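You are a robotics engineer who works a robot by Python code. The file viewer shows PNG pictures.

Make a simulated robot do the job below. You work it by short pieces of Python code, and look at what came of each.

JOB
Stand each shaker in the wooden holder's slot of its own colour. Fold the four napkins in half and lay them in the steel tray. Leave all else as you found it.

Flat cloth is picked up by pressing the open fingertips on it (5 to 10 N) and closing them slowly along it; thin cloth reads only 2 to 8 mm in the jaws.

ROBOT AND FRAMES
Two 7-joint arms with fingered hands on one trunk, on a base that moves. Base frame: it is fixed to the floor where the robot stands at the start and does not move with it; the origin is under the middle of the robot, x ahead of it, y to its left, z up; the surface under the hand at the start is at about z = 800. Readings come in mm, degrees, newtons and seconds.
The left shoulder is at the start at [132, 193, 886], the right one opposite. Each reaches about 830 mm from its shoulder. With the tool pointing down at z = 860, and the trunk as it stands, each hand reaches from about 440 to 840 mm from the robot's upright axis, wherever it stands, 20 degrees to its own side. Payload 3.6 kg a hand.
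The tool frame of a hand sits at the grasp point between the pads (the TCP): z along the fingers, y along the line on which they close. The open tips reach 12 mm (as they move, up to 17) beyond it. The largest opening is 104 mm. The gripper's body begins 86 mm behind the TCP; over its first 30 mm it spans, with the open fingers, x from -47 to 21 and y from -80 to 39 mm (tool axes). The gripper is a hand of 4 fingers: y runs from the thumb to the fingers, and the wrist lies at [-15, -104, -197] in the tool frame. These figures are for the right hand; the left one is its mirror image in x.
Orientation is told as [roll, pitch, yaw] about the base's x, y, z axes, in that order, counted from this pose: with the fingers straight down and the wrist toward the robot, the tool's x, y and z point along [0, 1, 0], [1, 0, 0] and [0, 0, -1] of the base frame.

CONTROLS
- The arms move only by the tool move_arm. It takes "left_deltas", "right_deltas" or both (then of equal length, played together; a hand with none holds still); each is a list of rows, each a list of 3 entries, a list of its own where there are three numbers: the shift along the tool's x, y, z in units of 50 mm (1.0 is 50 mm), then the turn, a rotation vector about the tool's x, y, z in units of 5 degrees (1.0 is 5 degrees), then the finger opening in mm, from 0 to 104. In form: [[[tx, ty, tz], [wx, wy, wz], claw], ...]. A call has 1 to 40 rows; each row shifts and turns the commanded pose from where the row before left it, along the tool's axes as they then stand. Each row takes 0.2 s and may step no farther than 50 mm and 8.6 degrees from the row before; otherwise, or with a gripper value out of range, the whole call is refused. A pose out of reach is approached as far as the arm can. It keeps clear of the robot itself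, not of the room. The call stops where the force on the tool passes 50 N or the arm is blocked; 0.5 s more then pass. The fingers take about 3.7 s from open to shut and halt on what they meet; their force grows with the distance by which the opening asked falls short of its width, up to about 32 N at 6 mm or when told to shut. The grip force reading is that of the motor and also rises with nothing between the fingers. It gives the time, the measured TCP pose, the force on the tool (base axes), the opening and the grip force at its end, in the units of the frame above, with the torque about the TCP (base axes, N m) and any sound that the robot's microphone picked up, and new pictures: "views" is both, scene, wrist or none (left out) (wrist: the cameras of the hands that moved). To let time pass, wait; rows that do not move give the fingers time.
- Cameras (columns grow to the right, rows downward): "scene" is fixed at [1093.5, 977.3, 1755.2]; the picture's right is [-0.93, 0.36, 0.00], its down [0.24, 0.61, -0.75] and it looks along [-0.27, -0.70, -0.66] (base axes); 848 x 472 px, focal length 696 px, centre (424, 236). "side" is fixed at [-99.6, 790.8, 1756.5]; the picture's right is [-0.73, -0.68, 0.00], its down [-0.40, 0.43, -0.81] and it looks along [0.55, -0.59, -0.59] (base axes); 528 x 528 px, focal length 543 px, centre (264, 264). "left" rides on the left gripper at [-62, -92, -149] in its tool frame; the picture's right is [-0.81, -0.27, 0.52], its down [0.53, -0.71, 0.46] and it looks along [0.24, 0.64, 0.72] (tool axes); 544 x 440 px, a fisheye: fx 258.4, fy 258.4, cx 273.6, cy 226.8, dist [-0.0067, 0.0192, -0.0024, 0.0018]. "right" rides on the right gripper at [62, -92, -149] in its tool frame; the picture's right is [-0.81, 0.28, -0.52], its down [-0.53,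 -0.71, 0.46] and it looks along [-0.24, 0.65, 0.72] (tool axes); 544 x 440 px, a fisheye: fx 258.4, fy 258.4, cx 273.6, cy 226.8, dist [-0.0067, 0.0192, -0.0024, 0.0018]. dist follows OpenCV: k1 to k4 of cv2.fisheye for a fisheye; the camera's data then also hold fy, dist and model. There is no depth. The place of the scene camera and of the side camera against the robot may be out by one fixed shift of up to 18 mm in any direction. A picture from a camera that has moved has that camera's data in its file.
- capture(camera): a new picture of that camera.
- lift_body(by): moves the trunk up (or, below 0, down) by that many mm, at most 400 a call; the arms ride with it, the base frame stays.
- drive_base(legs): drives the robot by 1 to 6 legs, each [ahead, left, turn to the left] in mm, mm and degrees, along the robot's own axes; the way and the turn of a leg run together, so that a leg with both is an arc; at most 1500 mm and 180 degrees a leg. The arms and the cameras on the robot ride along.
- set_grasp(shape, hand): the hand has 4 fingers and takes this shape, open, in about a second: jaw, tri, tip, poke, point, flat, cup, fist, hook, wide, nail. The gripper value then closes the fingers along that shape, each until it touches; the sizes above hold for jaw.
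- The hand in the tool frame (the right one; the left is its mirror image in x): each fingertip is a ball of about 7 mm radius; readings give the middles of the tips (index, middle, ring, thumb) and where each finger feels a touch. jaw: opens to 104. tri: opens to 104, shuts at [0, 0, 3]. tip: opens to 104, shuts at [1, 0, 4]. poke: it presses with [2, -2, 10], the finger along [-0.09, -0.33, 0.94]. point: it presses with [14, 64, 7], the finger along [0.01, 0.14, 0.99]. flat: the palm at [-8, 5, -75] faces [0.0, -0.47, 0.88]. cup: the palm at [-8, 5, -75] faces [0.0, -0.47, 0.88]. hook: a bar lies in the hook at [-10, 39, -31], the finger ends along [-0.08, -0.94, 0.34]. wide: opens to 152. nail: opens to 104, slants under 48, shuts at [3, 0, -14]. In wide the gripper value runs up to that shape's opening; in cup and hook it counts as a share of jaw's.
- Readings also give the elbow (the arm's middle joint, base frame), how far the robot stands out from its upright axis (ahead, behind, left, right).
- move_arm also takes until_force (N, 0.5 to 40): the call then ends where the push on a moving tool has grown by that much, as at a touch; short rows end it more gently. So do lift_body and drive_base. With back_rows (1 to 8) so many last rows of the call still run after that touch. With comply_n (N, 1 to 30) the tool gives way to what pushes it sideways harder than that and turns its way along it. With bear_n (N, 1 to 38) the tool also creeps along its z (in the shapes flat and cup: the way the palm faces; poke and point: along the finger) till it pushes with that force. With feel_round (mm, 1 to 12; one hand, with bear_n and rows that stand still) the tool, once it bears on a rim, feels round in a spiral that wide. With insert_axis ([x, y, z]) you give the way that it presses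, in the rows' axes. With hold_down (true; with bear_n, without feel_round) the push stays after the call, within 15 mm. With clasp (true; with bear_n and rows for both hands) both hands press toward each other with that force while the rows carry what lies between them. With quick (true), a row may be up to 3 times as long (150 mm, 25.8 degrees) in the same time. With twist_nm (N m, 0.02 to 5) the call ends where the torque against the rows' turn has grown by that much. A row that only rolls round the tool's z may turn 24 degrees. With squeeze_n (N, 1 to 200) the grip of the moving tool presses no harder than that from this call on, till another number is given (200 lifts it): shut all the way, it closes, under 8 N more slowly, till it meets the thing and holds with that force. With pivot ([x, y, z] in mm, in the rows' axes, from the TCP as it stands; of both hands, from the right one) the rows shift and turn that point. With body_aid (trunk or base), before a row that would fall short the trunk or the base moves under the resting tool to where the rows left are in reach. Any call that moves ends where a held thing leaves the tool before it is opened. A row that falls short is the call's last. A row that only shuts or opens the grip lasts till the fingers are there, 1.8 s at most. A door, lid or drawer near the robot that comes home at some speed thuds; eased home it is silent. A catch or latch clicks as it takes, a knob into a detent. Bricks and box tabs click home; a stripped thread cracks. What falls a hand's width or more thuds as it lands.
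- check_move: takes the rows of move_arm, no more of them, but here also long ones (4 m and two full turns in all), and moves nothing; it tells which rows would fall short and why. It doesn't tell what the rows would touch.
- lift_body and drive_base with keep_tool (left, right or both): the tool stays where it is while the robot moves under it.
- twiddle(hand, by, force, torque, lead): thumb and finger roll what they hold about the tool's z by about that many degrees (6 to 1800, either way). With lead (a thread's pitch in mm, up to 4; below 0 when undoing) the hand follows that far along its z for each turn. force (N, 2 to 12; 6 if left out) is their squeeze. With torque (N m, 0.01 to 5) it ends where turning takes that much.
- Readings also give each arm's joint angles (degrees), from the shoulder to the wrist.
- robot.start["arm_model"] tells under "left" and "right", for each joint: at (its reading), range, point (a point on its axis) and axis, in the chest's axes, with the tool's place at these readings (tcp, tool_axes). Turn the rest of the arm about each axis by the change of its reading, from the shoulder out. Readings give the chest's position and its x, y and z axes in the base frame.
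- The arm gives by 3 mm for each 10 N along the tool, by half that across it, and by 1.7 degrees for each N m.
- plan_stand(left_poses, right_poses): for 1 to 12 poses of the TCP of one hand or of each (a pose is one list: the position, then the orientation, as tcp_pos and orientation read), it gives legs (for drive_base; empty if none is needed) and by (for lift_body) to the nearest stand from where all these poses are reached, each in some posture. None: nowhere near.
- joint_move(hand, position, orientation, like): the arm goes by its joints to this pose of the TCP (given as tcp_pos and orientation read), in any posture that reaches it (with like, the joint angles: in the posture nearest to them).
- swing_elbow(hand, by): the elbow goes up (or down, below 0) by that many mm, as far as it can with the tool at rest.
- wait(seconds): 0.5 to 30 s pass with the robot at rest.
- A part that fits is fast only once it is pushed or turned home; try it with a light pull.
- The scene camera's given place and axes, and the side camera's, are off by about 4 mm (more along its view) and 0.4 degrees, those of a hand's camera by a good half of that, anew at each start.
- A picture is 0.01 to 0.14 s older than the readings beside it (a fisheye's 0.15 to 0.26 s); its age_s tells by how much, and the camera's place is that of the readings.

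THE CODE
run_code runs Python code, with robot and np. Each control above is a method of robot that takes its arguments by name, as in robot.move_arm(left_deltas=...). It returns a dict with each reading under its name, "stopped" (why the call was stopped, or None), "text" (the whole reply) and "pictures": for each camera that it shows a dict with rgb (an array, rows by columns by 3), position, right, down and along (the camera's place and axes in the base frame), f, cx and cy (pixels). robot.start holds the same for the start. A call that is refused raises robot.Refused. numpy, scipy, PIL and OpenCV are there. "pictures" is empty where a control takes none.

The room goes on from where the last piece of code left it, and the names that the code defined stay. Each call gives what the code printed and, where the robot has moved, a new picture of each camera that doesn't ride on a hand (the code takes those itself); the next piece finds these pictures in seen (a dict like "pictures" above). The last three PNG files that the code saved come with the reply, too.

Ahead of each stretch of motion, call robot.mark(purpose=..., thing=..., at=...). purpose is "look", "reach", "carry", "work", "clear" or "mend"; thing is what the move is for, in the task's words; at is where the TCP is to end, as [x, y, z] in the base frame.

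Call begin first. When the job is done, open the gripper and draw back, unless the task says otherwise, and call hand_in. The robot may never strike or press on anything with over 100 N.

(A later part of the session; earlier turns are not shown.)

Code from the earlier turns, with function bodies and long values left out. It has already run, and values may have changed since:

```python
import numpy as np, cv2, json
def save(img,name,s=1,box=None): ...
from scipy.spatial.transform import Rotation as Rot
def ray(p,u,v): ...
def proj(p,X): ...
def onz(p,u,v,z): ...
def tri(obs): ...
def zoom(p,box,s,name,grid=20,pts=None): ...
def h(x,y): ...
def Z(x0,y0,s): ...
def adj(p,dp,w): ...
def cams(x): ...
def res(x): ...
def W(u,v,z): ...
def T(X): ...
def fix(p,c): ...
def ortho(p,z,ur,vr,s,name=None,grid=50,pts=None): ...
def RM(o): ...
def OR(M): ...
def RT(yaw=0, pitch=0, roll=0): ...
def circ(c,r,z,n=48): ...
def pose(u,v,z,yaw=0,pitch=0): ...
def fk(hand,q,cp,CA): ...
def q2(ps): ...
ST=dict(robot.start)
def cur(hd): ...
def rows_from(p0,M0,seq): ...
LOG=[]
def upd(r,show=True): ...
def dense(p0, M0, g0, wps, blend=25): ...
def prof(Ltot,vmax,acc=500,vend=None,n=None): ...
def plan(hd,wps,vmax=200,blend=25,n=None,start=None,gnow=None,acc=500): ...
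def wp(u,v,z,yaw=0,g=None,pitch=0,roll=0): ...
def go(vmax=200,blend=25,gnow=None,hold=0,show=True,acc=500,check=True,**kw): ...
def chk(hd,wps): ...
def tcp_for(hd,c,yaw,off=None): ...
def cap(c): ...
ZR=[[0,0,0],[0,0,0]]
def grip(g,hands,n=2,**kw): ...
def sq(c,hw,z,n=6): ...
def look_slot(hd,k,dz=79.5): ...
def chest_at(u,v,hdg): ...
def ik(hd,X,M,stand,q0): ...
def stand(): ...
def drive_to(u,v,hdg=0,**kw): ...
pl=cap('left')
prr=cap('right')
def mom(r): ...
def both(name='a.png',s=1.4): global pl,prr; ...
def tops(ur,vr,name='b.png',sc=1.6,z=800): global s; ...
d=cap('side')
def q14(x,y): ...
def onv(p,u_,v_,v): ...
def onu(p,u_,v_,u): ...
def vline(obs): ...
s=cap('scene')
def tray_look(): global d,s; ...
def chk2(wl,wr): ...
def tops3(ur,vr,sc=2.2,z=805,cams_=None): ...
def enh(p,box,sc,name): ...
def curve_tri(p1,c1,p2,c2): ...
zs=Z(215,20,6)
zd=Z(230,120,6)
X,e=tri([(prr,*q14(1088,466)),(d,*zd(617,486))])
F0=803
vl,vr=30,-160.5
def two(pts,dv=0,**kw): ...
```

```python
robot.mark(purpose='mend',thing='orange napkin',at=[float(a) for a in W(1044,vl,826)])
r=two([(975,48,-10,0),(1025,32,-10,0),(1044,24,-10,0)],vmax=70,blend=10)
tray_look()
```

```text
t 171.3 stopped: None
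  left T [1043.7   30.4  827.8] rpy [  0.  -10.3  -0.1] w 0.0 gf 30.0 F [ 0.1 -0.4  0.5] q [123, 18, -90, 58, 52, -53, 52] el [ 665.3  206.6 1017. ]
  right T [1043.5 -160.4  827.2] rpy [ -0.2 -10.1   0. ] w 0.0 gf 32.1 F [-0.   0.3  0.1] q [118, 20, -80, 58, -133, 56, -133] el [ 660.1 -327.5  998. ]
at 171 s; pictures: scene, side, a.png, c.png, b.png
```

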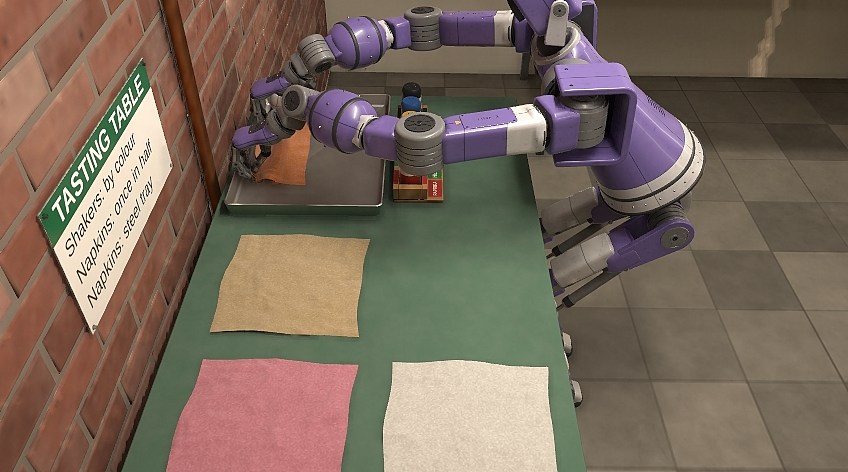

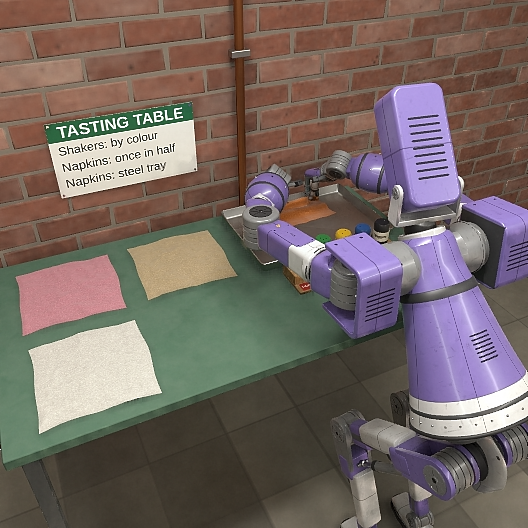

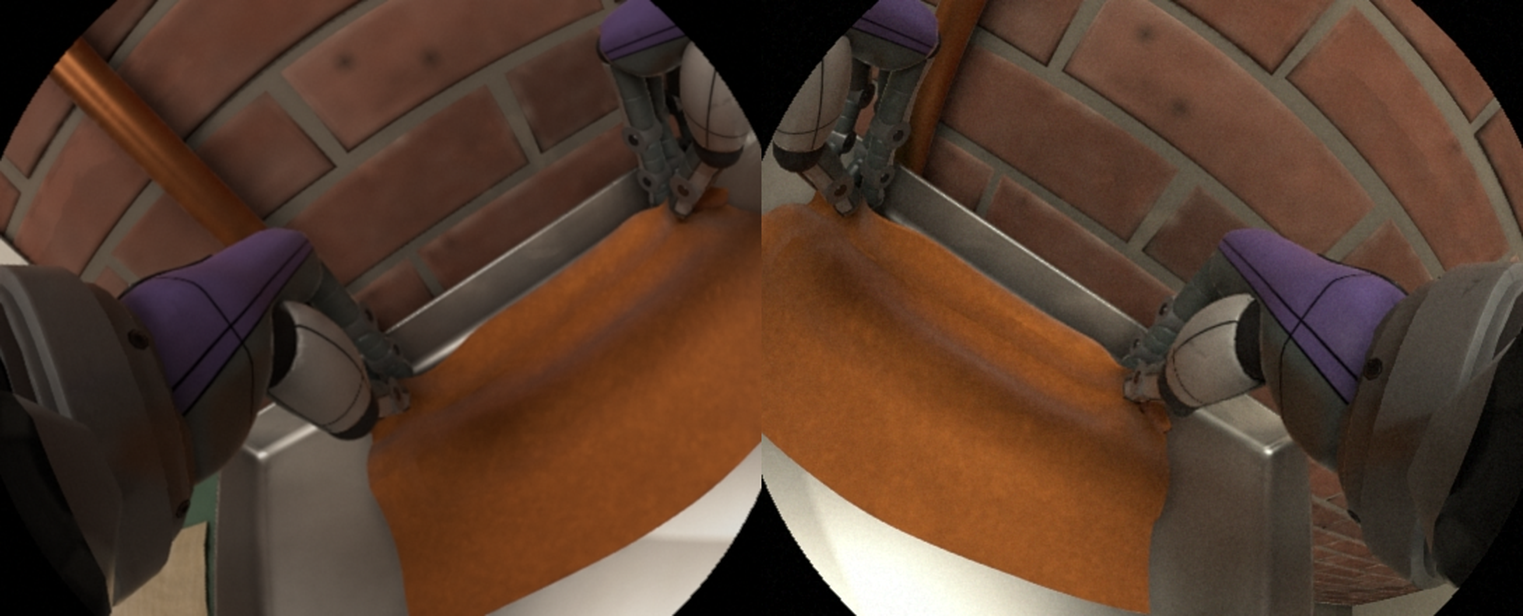

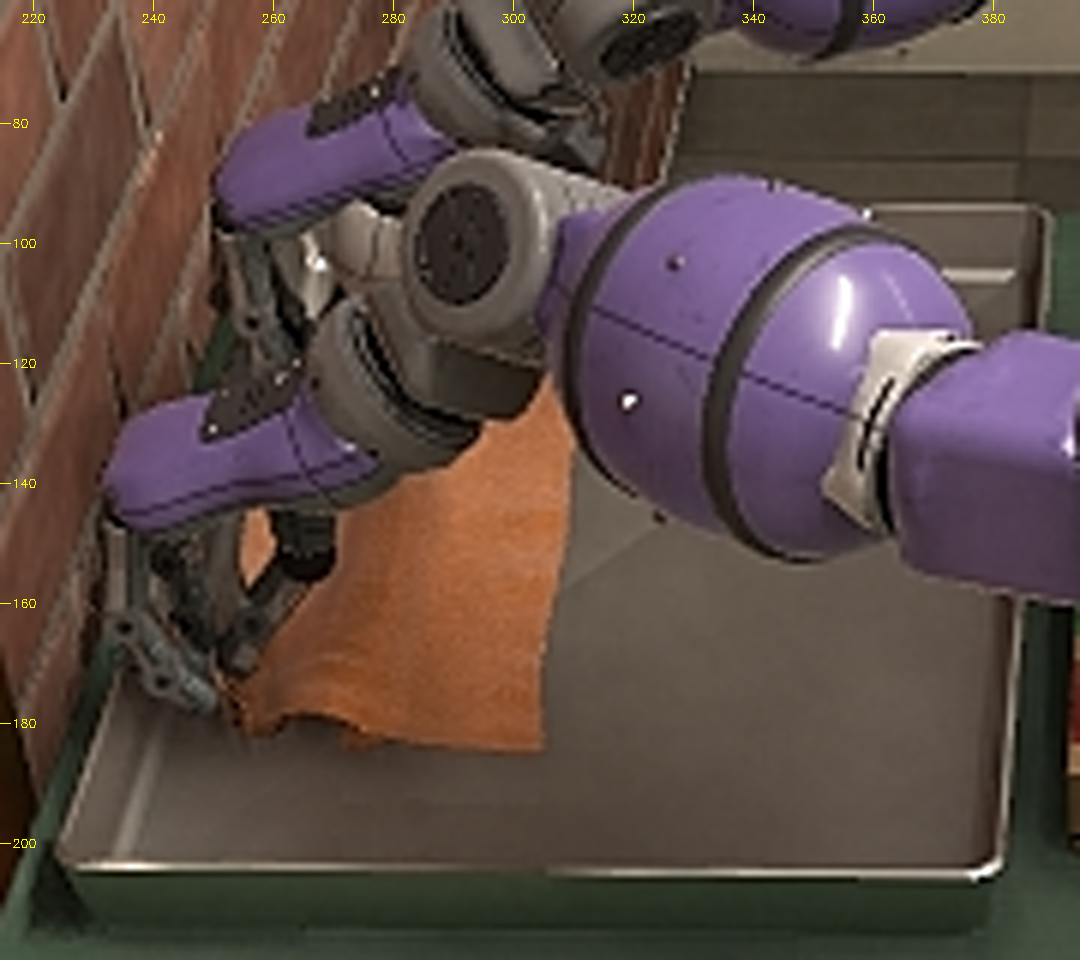

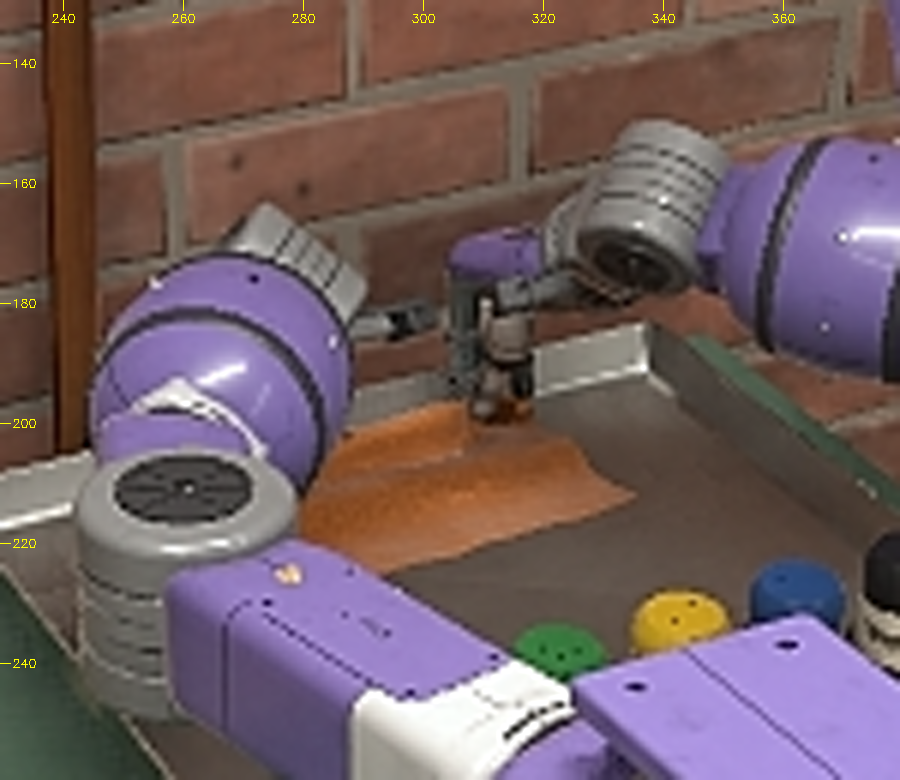

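```python
r=two([(1038,26,-10,22)],vmax=7,gnow=22)
robot.mark(purpose='mend',thing='orange napkin',at=[float(a) for a in W(958,vl,816)])
r=two([(1036,55,-10,26),(962,60,0,36)],vmax=90,blend=16)
tray_look(); tops3((880,1090),(-230,100),2.8,804,[pl,prr,s,d])
```

```text
t 172.8 stopped: None
  left T [1038.6   29.9  828.3] rpy [ 0.  -9.9  0. ] w 24.5 gf 0.1 F [ 0.4 -0.1  0.6] q [124, 19, -92, 59, 53, -54, 54] el [ 664.8  210.7 1022. ]
  right T [1039.2 -161.4  828.2] rpy [ -0.3 -10.2   0. ] w 21.1 gf 0.0 F [0. 0. 0.] q [118, 21, -80, 61, -133, 57, -132] el [ 659.1 -333.2  999. ]
t 175.3 stopped: None
  left T [962.   29.5 863.6] rpy [0.  0.1 0.3] w 35.9 gf 0.1 F [ 0.3 -0.3  0.4] q [128, 26, -90, 77, 62, -70, 56] el [ 653.1  249.  1050. ]
  right T [ 961.5 -160.   864. ] rpy [0.3 0.3 0. ] w 36.1 gf 0.0 F [-0.4  0.4 -0.1] q [122, 28, -79, 78, -123, 74, -130] el [ 646.6 -370.2 1022. ]
at 175 s; pictures: scene, side, c.png, a.png, b.png
```

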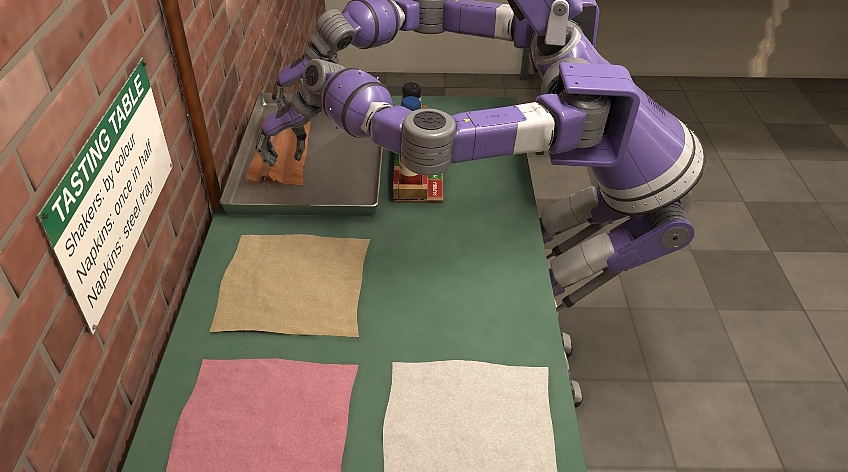

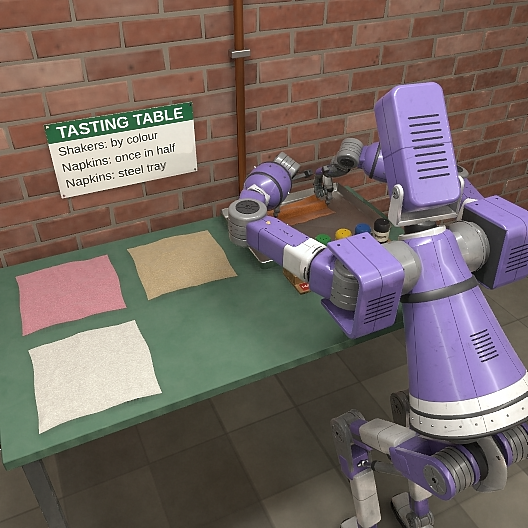

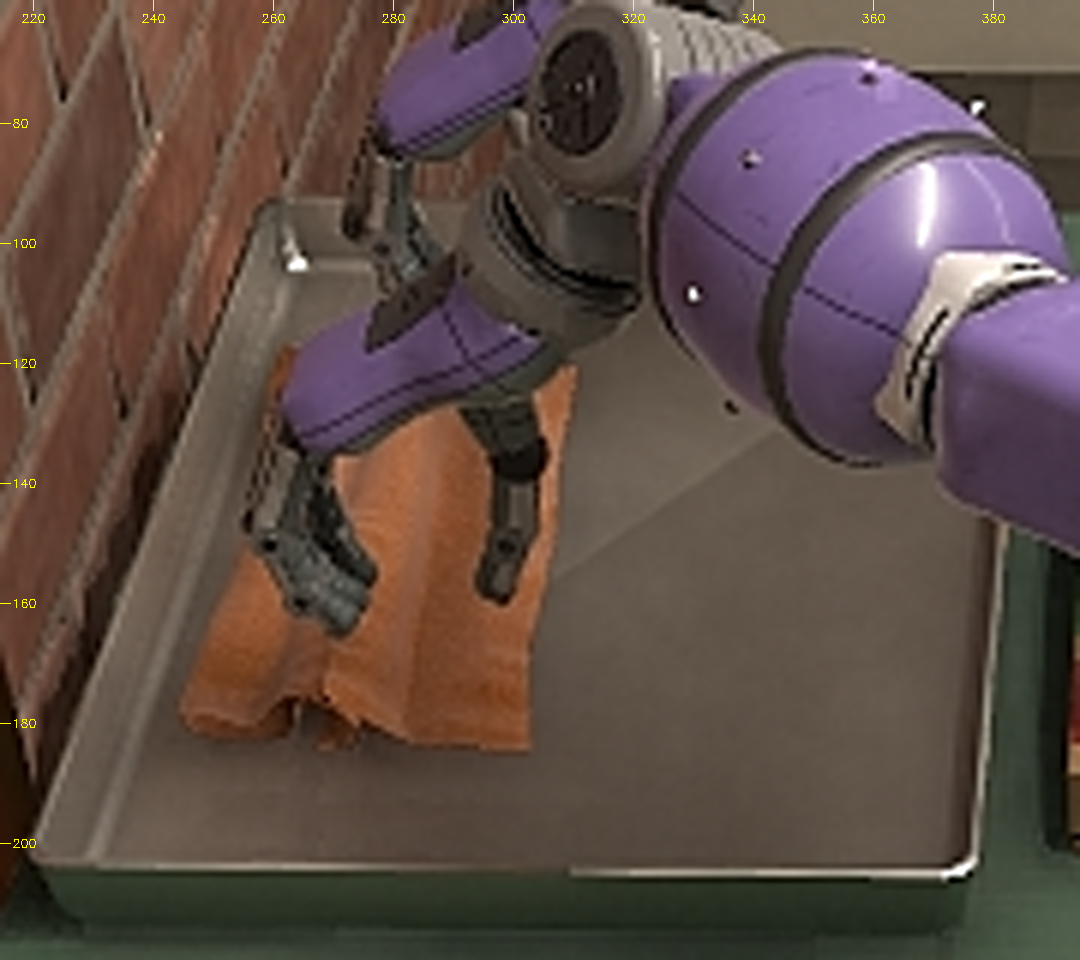

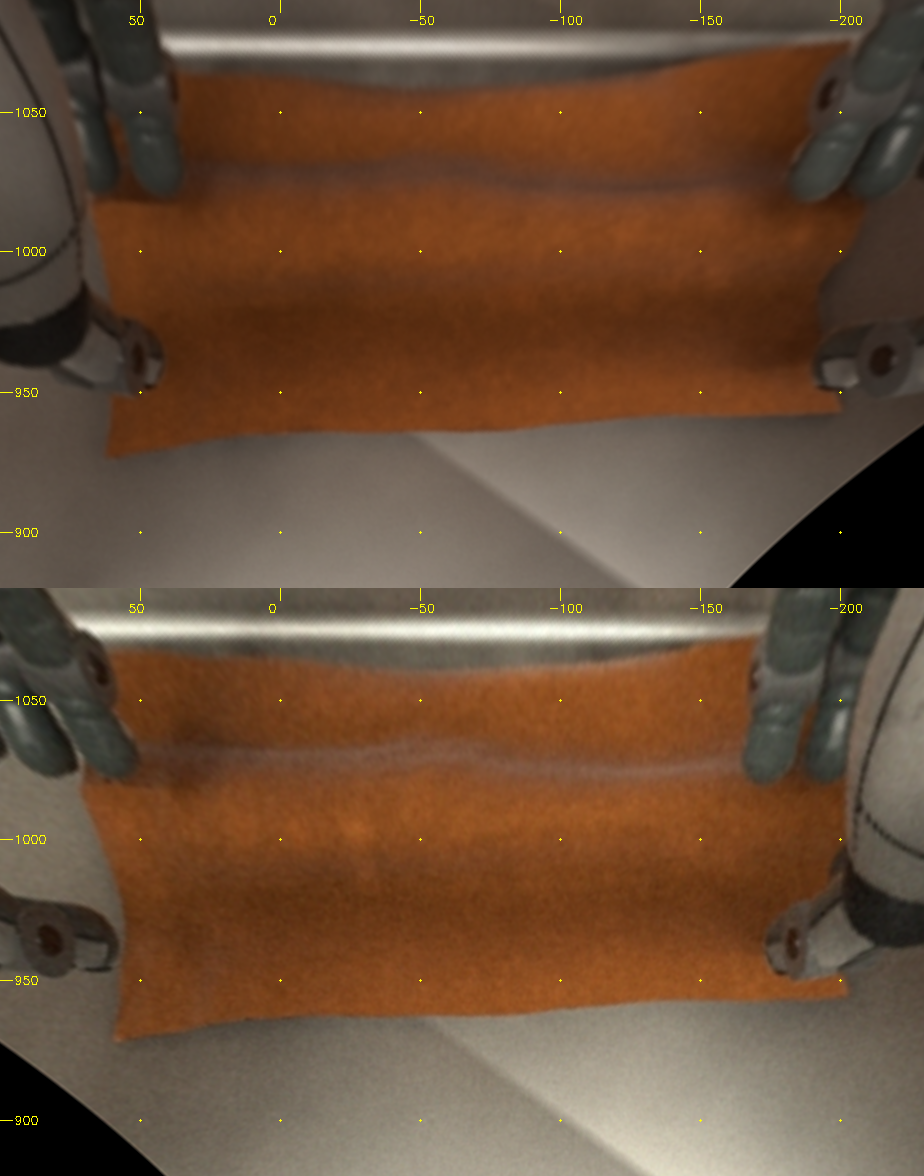

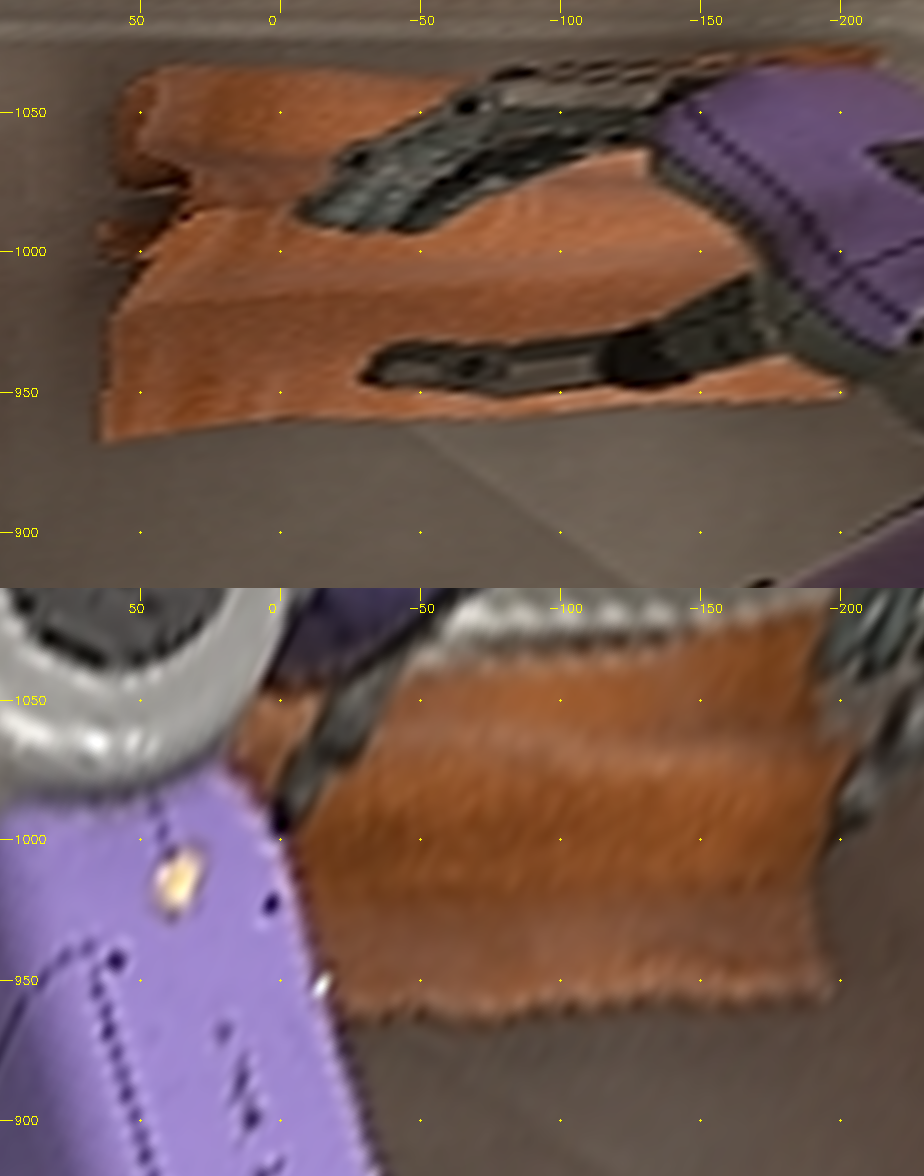

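```python
import inspect
tray_look()
```

```text
at 175 s; pictures: a.png, c.png, b.png
```

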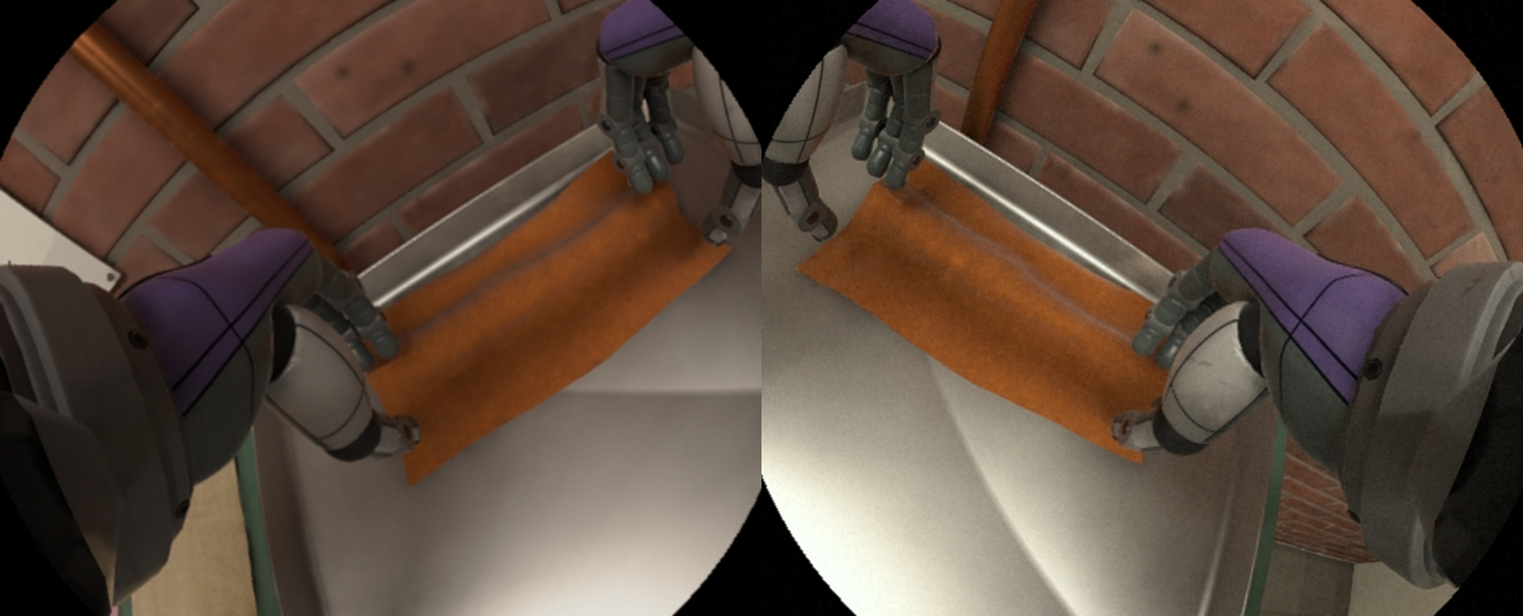

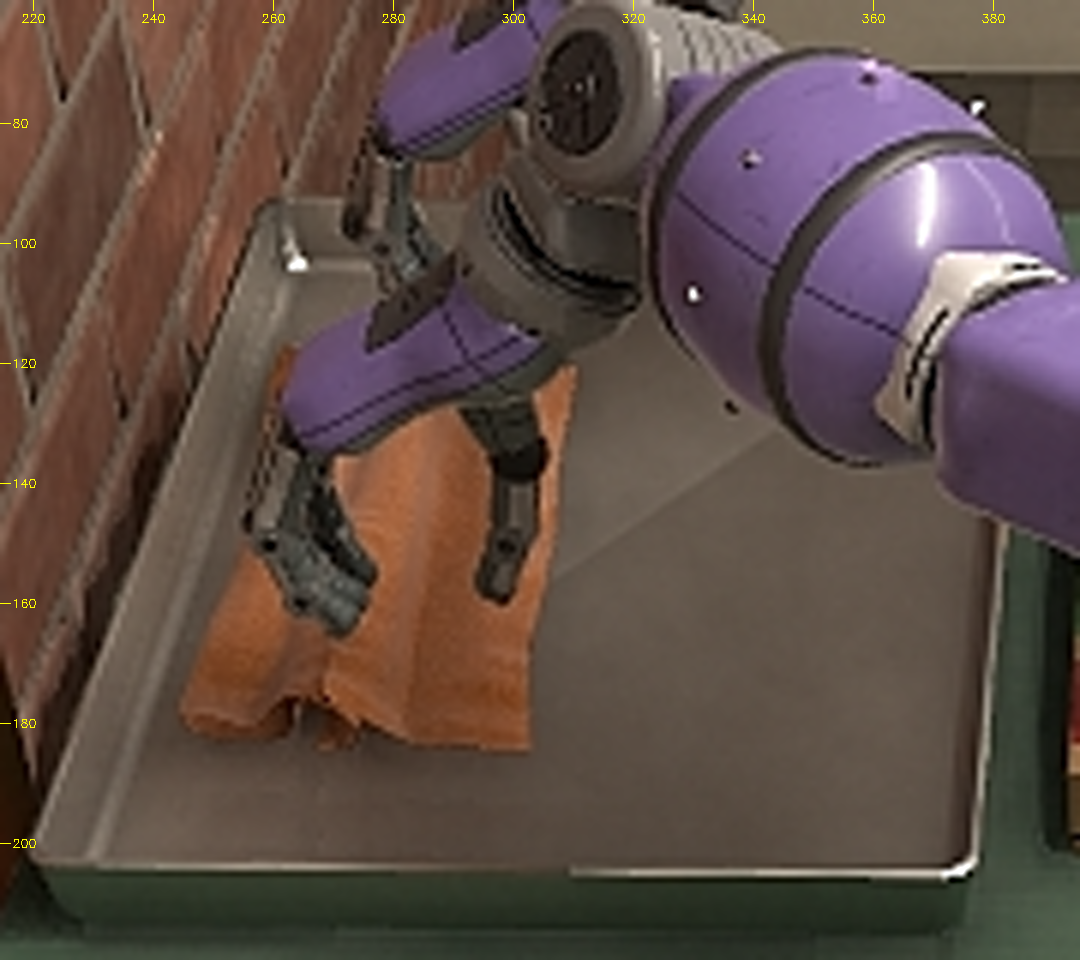

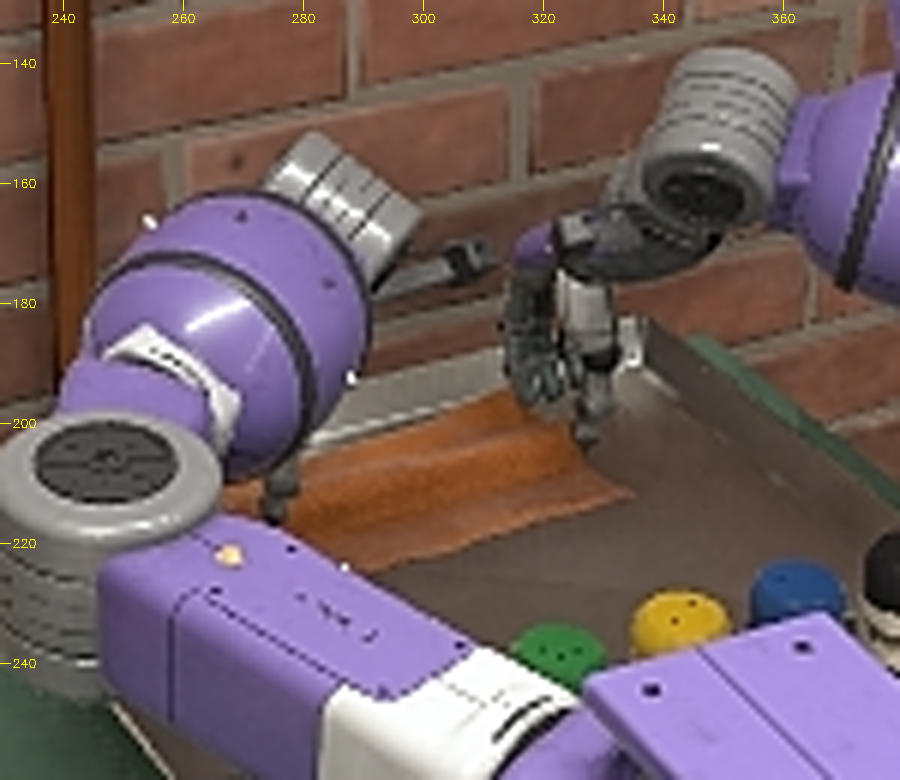

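```python
tops3((880,1100),(-230,100),3.0,805,[pl,prr,s,d])
print(T(cur('left')[0]),T(cur('right')[0]))
print(ST['left_fingertips'] if 'left_fingertips' in ST else ST.keys())
```

```text
[962.   29.5 863.6] [ 961.5 -160.   864. ]
[[-6.2, 25.7, 4.3], [11.5, 24.8, 4.1], [28.7, 26.0, 1.8], [1.3, -26.0, 3.2]]
at 175 s; pictures: a.png, b.png
```

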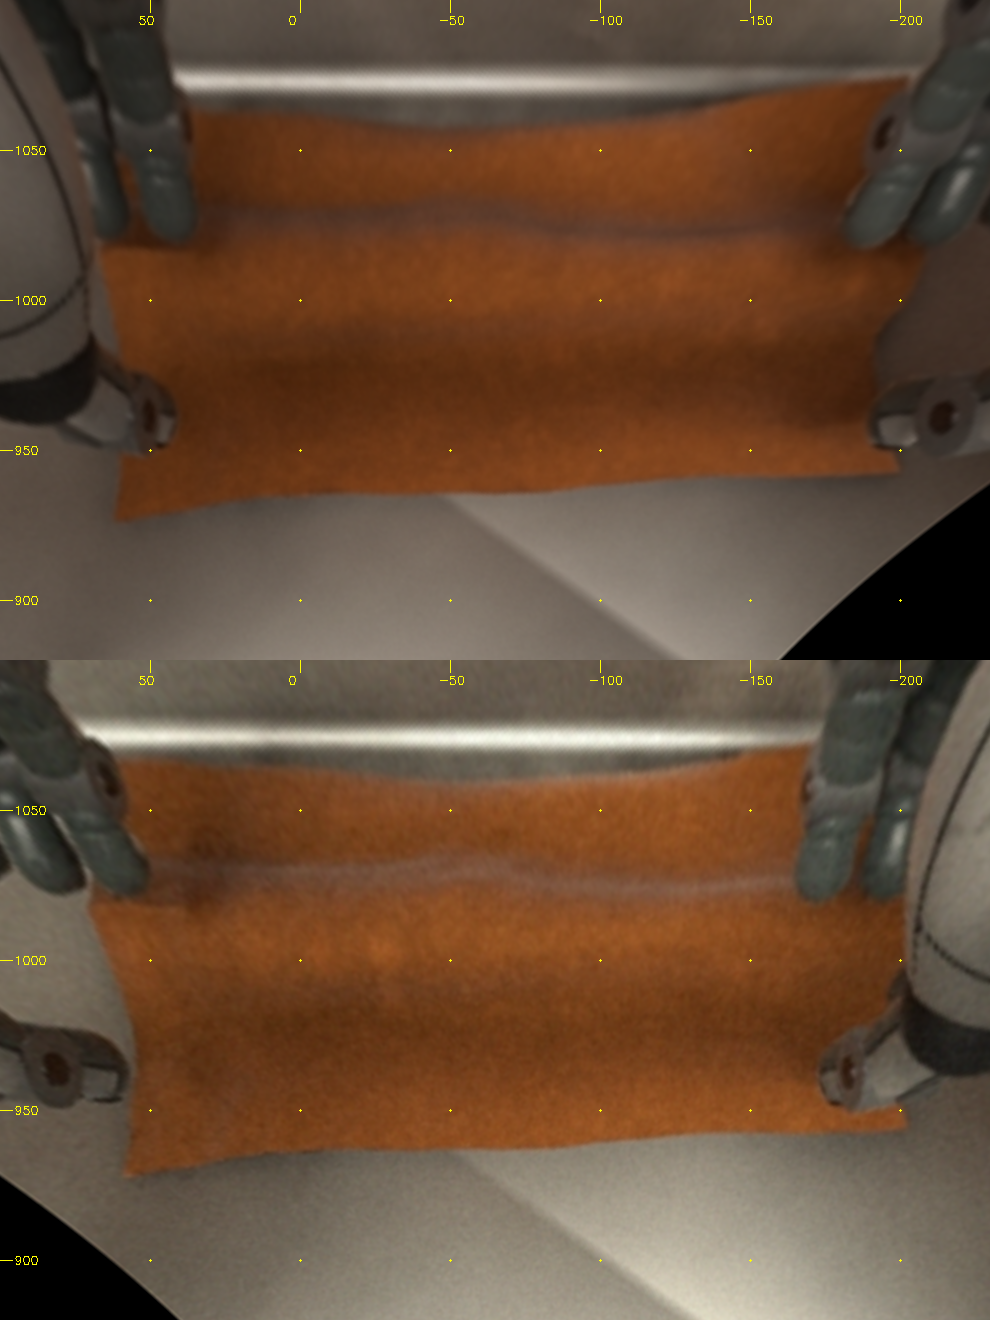

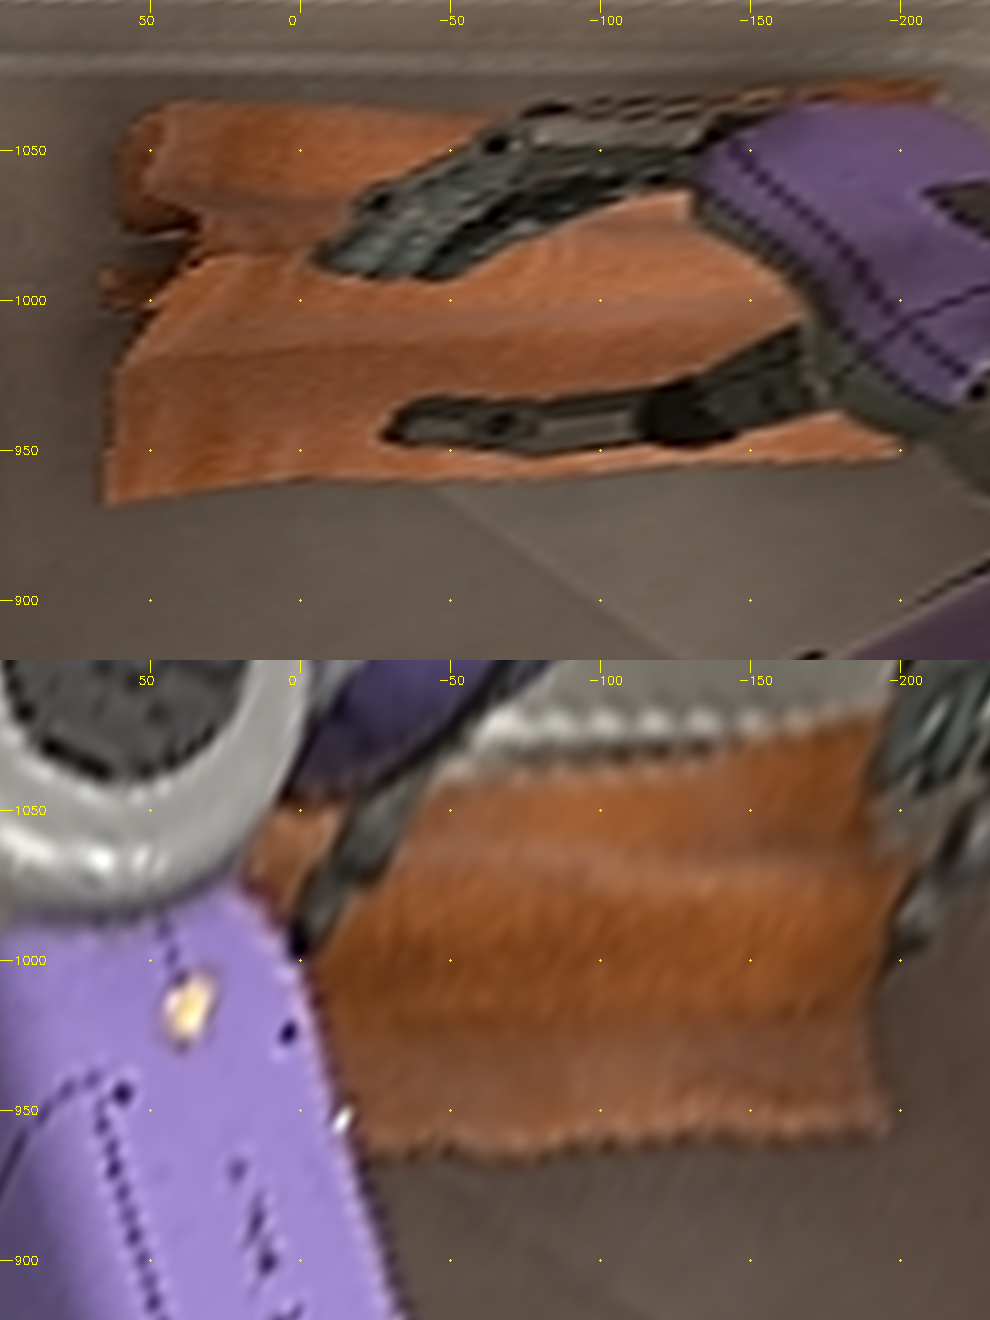

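```python
robot.mark(purpose='mend',thing='orange napkin',at=W(960.5,30,815).tolist())
r=go(left=[wp(958,30,835,0,33,1),wp(960.5,30,820,0,33,1)],right=[wp(968,-160.5,835,0,33,1),wp(970.5,-160.5,820,0,33,1)],vmax=100,blend=10)
r=upd(robot.move_arm(left_deltas=[ZR+[33]]*5,right_deltas=[ZR+[33]]*5,bear_n=6))
mom(r)
both()
```

```text
t 176.6 stopped: None
  left T [961.2  30.2 819. ] rpy [ 0.   1.  -0.2] w 33.8 gf 0.1 F [ 0.2 -0.3  0.2] q [124, 26, -90, 76, 59, -66, 57] el [ 653.5  248.1 1026. ]
  right T [ 971.  -160.   819.9] rpy [-0.2  1.   0.1] w 33.6 gf 0.1 F [-0.1  0.2  0.1] q [118, 27, -80, 74, -125, 70, -130] el [ 649.7 -361.5 1003. ]
t 178.1 stopped: None
  left T [961.7  29.6 817. ] rpy [-0.1  0.4 -0.2] w 33.8 gf 0.1 F [0.3 0.  5.6] q [124, 26, -90, 76, 58, -66, 57] el [ 653.5  248.1 1024. ]
  right T [ 971.  -160.2  817.8] rpy [0.  0.5 0.1] w 34.0 gf 0.0 F [-0.1 -0.   5.4] q [118, 27, -80, 74, -126, 69, -130] el [ 648.8 -361.9 1001. ]
   left Fz 5.6 Mu,Mv [0.032, -0.138] touch None tips [[-6.6, 23.4, 4.2], [10.8, 22.9, 4.2], [28.5, 23.7, 1.2], [-0.2, -24.8, 2.6]]
   right Fz 5.4 Mu,Mv [-0.017, -0.178] touch None tips [[5.6, 23.1, 4.7], [-11.4, 22.8, 4.0], [-28.3, 24.5, -1.2], [0.7, -25.2, 3.5]]
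at 178 s; pictures: scene, side, a.png
```

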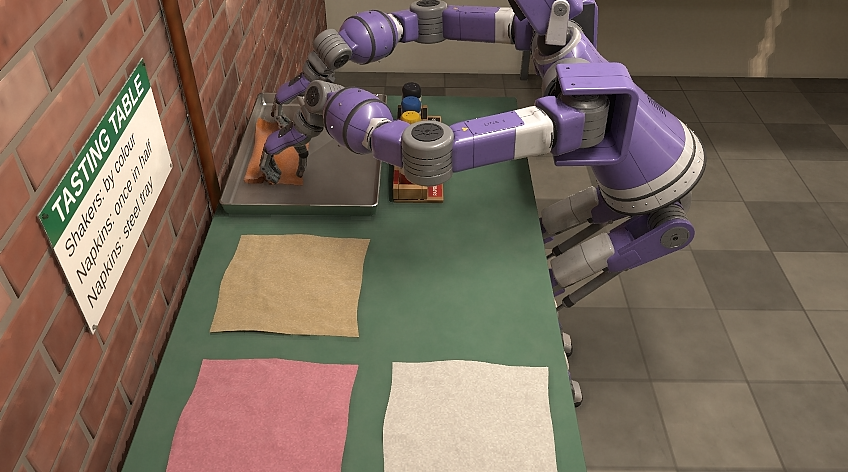

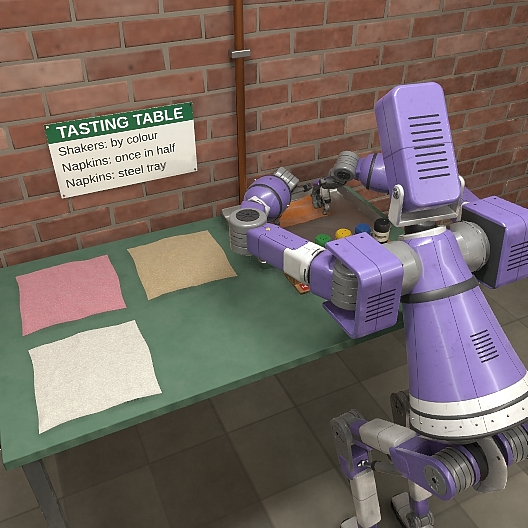

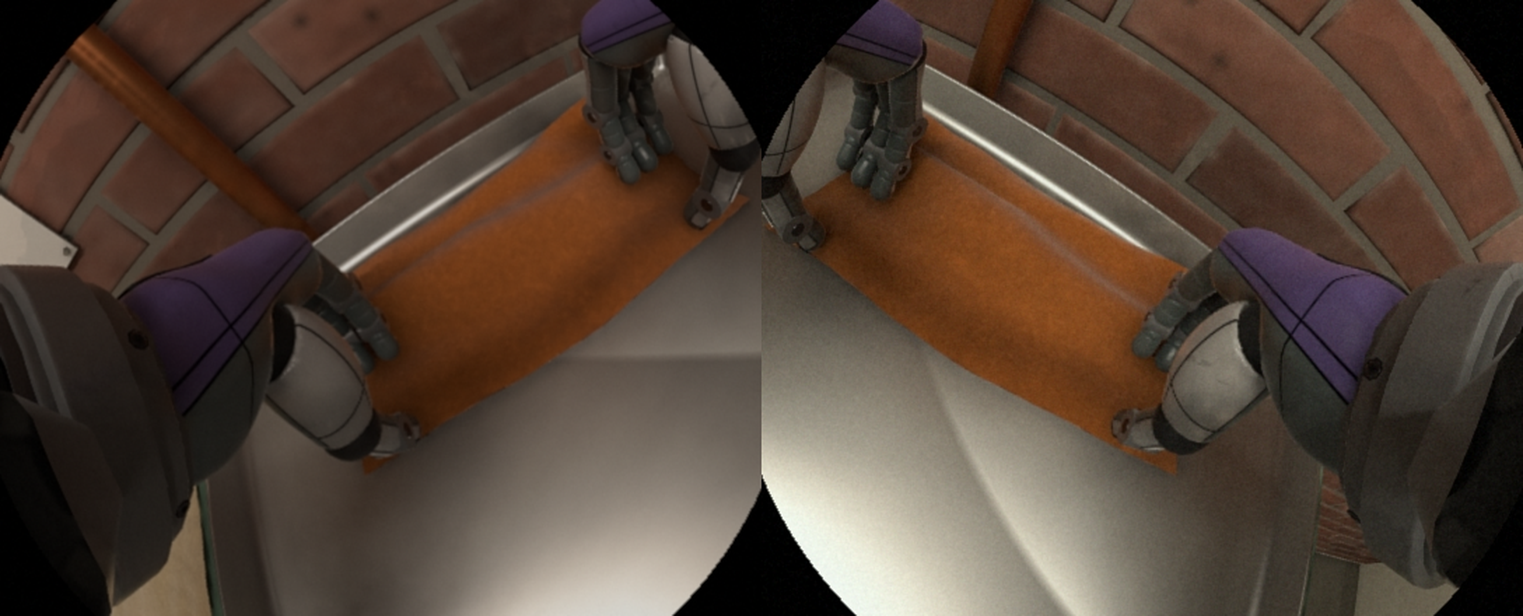

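```python
for L in LOG:
    if 'left_contact_force' in L and 'right_contact_force' in L:
        Fl=T(L['left_contact_force']);Fr=T(L['right_contact_force'])
        if (Fl[2]>2 or Fr[2]>2) and L['time']>60:
            print(L['time'],end=' ')
            for hd in('left','right'):
                print(hd[0],T(L[hd+'_tcp_pos']),'p',L[hd+'_orientation'][1],'w',L[hd+'_width'],'Fz',T(L[hd+'_contact_force'])[2],'Mv',round(float(T(L[hd+'_moment'])[1]),3) if 0 else np.round((Rot.from_euler('z',21.2,degrees=True).as_matrix()@np.array(L[hd+'_moment']))[1],2),end=' | ')
            print()
tray_look()
zoom(s,(235,120,325,200),12,'c.png',10)
```

```text
70.5 l [588.3 457.3 812.3] p -1.0 w 50.4 Fz 7.3 Mv 0.3 | r [585.5 268.  812.9] p -0.9 w 50.2 Fz 6.5 Mv 0.23 | 
72.0 l [588.8 457.6 812. ] p 0.0 w 50.4 Fz 8.1 Mv -0.1 | r [586.4 267.8 812.8] p 0.2 w 49.8 Fz 7.7 Mv -0.07 | 
73.1 l [588.8 457.  812.1] p -0.1 w 37.8 Fz 3.1 Mv -0.01 | r [585.7 268.1 812.8] p 0.1 w 35.3 Fz 5.4 Mv -0.03 | 
75.0 l [588.6 456.4 811.9] p -0.2 w 21.5 Fz 6.9 Mv -0.0 | r [584.6 268.7 812.7] p 0.1 w 25.5 Fz 6.1 Mv -0.02 | 
78.8 l [589.1 455.4 811.4] p -0.1 w 0.0 Fz 8.6 Mv 0.05 | r [586.9 269.1 811.5] p -0.1 w 0.0 Fz 5.7 Mv -0.0 | 
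90.5 l [576.  454.7 810.8] p -0.9 w 99.4 Fz 10.3 Mv -0.28 | r [571.1 265.4 811.4] p -1.0 w 96.5 Fz 8.3 Mv -0.13 | 
91.4 l [575.3 454.3 811.4] p -0.8 w 75.6 Fz 9.9 Mv -0.16 | r [569.9 265.8 812.3] p -0.6 w 75.8 Fz 13.4 Mv 0.31 | 
93.5 l [578.  454.6 811.2] p -1.1 w 18.4 Fz 9.4 Mv -0.05 | r [572.2 265.3 812.7] p -0.5 w 55.3 Fz 11.9 Mv 0.2 | 
99.8 l [576.8 454.8 812.3] p -0.8 w 0.0 Fz 7.7 Mv 0.02 | r [569.9 265.4 812.7] p -0.3 w 51.9 Fz 8.2 Mv 0.23 | 
100.4 l [576.8 454.8 812.3] p -0.8 w 0.0 Fz 7.6 Mv 0.01 | r [570.1 265.5 812.6] p -0.2 w 52.1 Fz 7.9 Mv 0.15 | 
101.7 l [576.8 454.8 812.3] p -0.8 w 0.0 Fz 7.8 Mv 0.04 | r [570.  265.4 812.3] p -0.6 w 52.4 Fz 6.6 Mv -0.02 | 
106.0 l [576.9 454.8 812.3] p -0.8 w 0.0 Fz 7.6 Mv 0.01 | r [570.7 265.5 812.6] p -0.7 w 0.0 Fz 9.5 Mv -0.02 | 
138.7 l [946.   30.4 822.6] p -10.1 w 0.0 Fz 1.1 Mv 0.1 | r [ 984.6 -159.8  819.7] p -1.5 w 0.0 Fz 2.7 Mv -0.0 | 
142.8 l [946.   30.5 822.8] p -10.1 w 0.0 Fz 1.1 Mv 0.08 | r [ 957.3 -160.4  818. ] p -1.4 w 72.2 Fz 4.5 Mv 0.21 | 
147.1 l [945.9  30.5 822.7] p -10.1 w 0.0 Fz 1.0 Mv 0.1 | r [ 936.8 -142.7  818.1] p -0.3 w 31.5 Fz 5.8 Mv 0.15 | 
148.7 l [945.7  30.6 822.9] p -10.1 w 0.0 Fz 0.9 Mv 0.08 | r [ 936.9 -142.7  817.3] p 1.3 w 34.6 Fz 8.4 Mv -0.1 | 
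151.4 l [945.8  30.5 822.9] p -10.1 w 0.0 Fz 1.0 Mv 0.1 | r [ 913.3 -138.8  816. ] p -0.5 w 84.9 Fz 7.1 Mv -0.37 | 
178.1 l [961.7  29.6 817. ] p 0.4 w 33.8 Fz 5.6 Mv -0.14 | r [ 971.  -160.2  817.8] p 0.5 w 34.0 Fz 5.4 Mv -0.18 |
at 178 s; pictures: a.png, b.png, c.png
```

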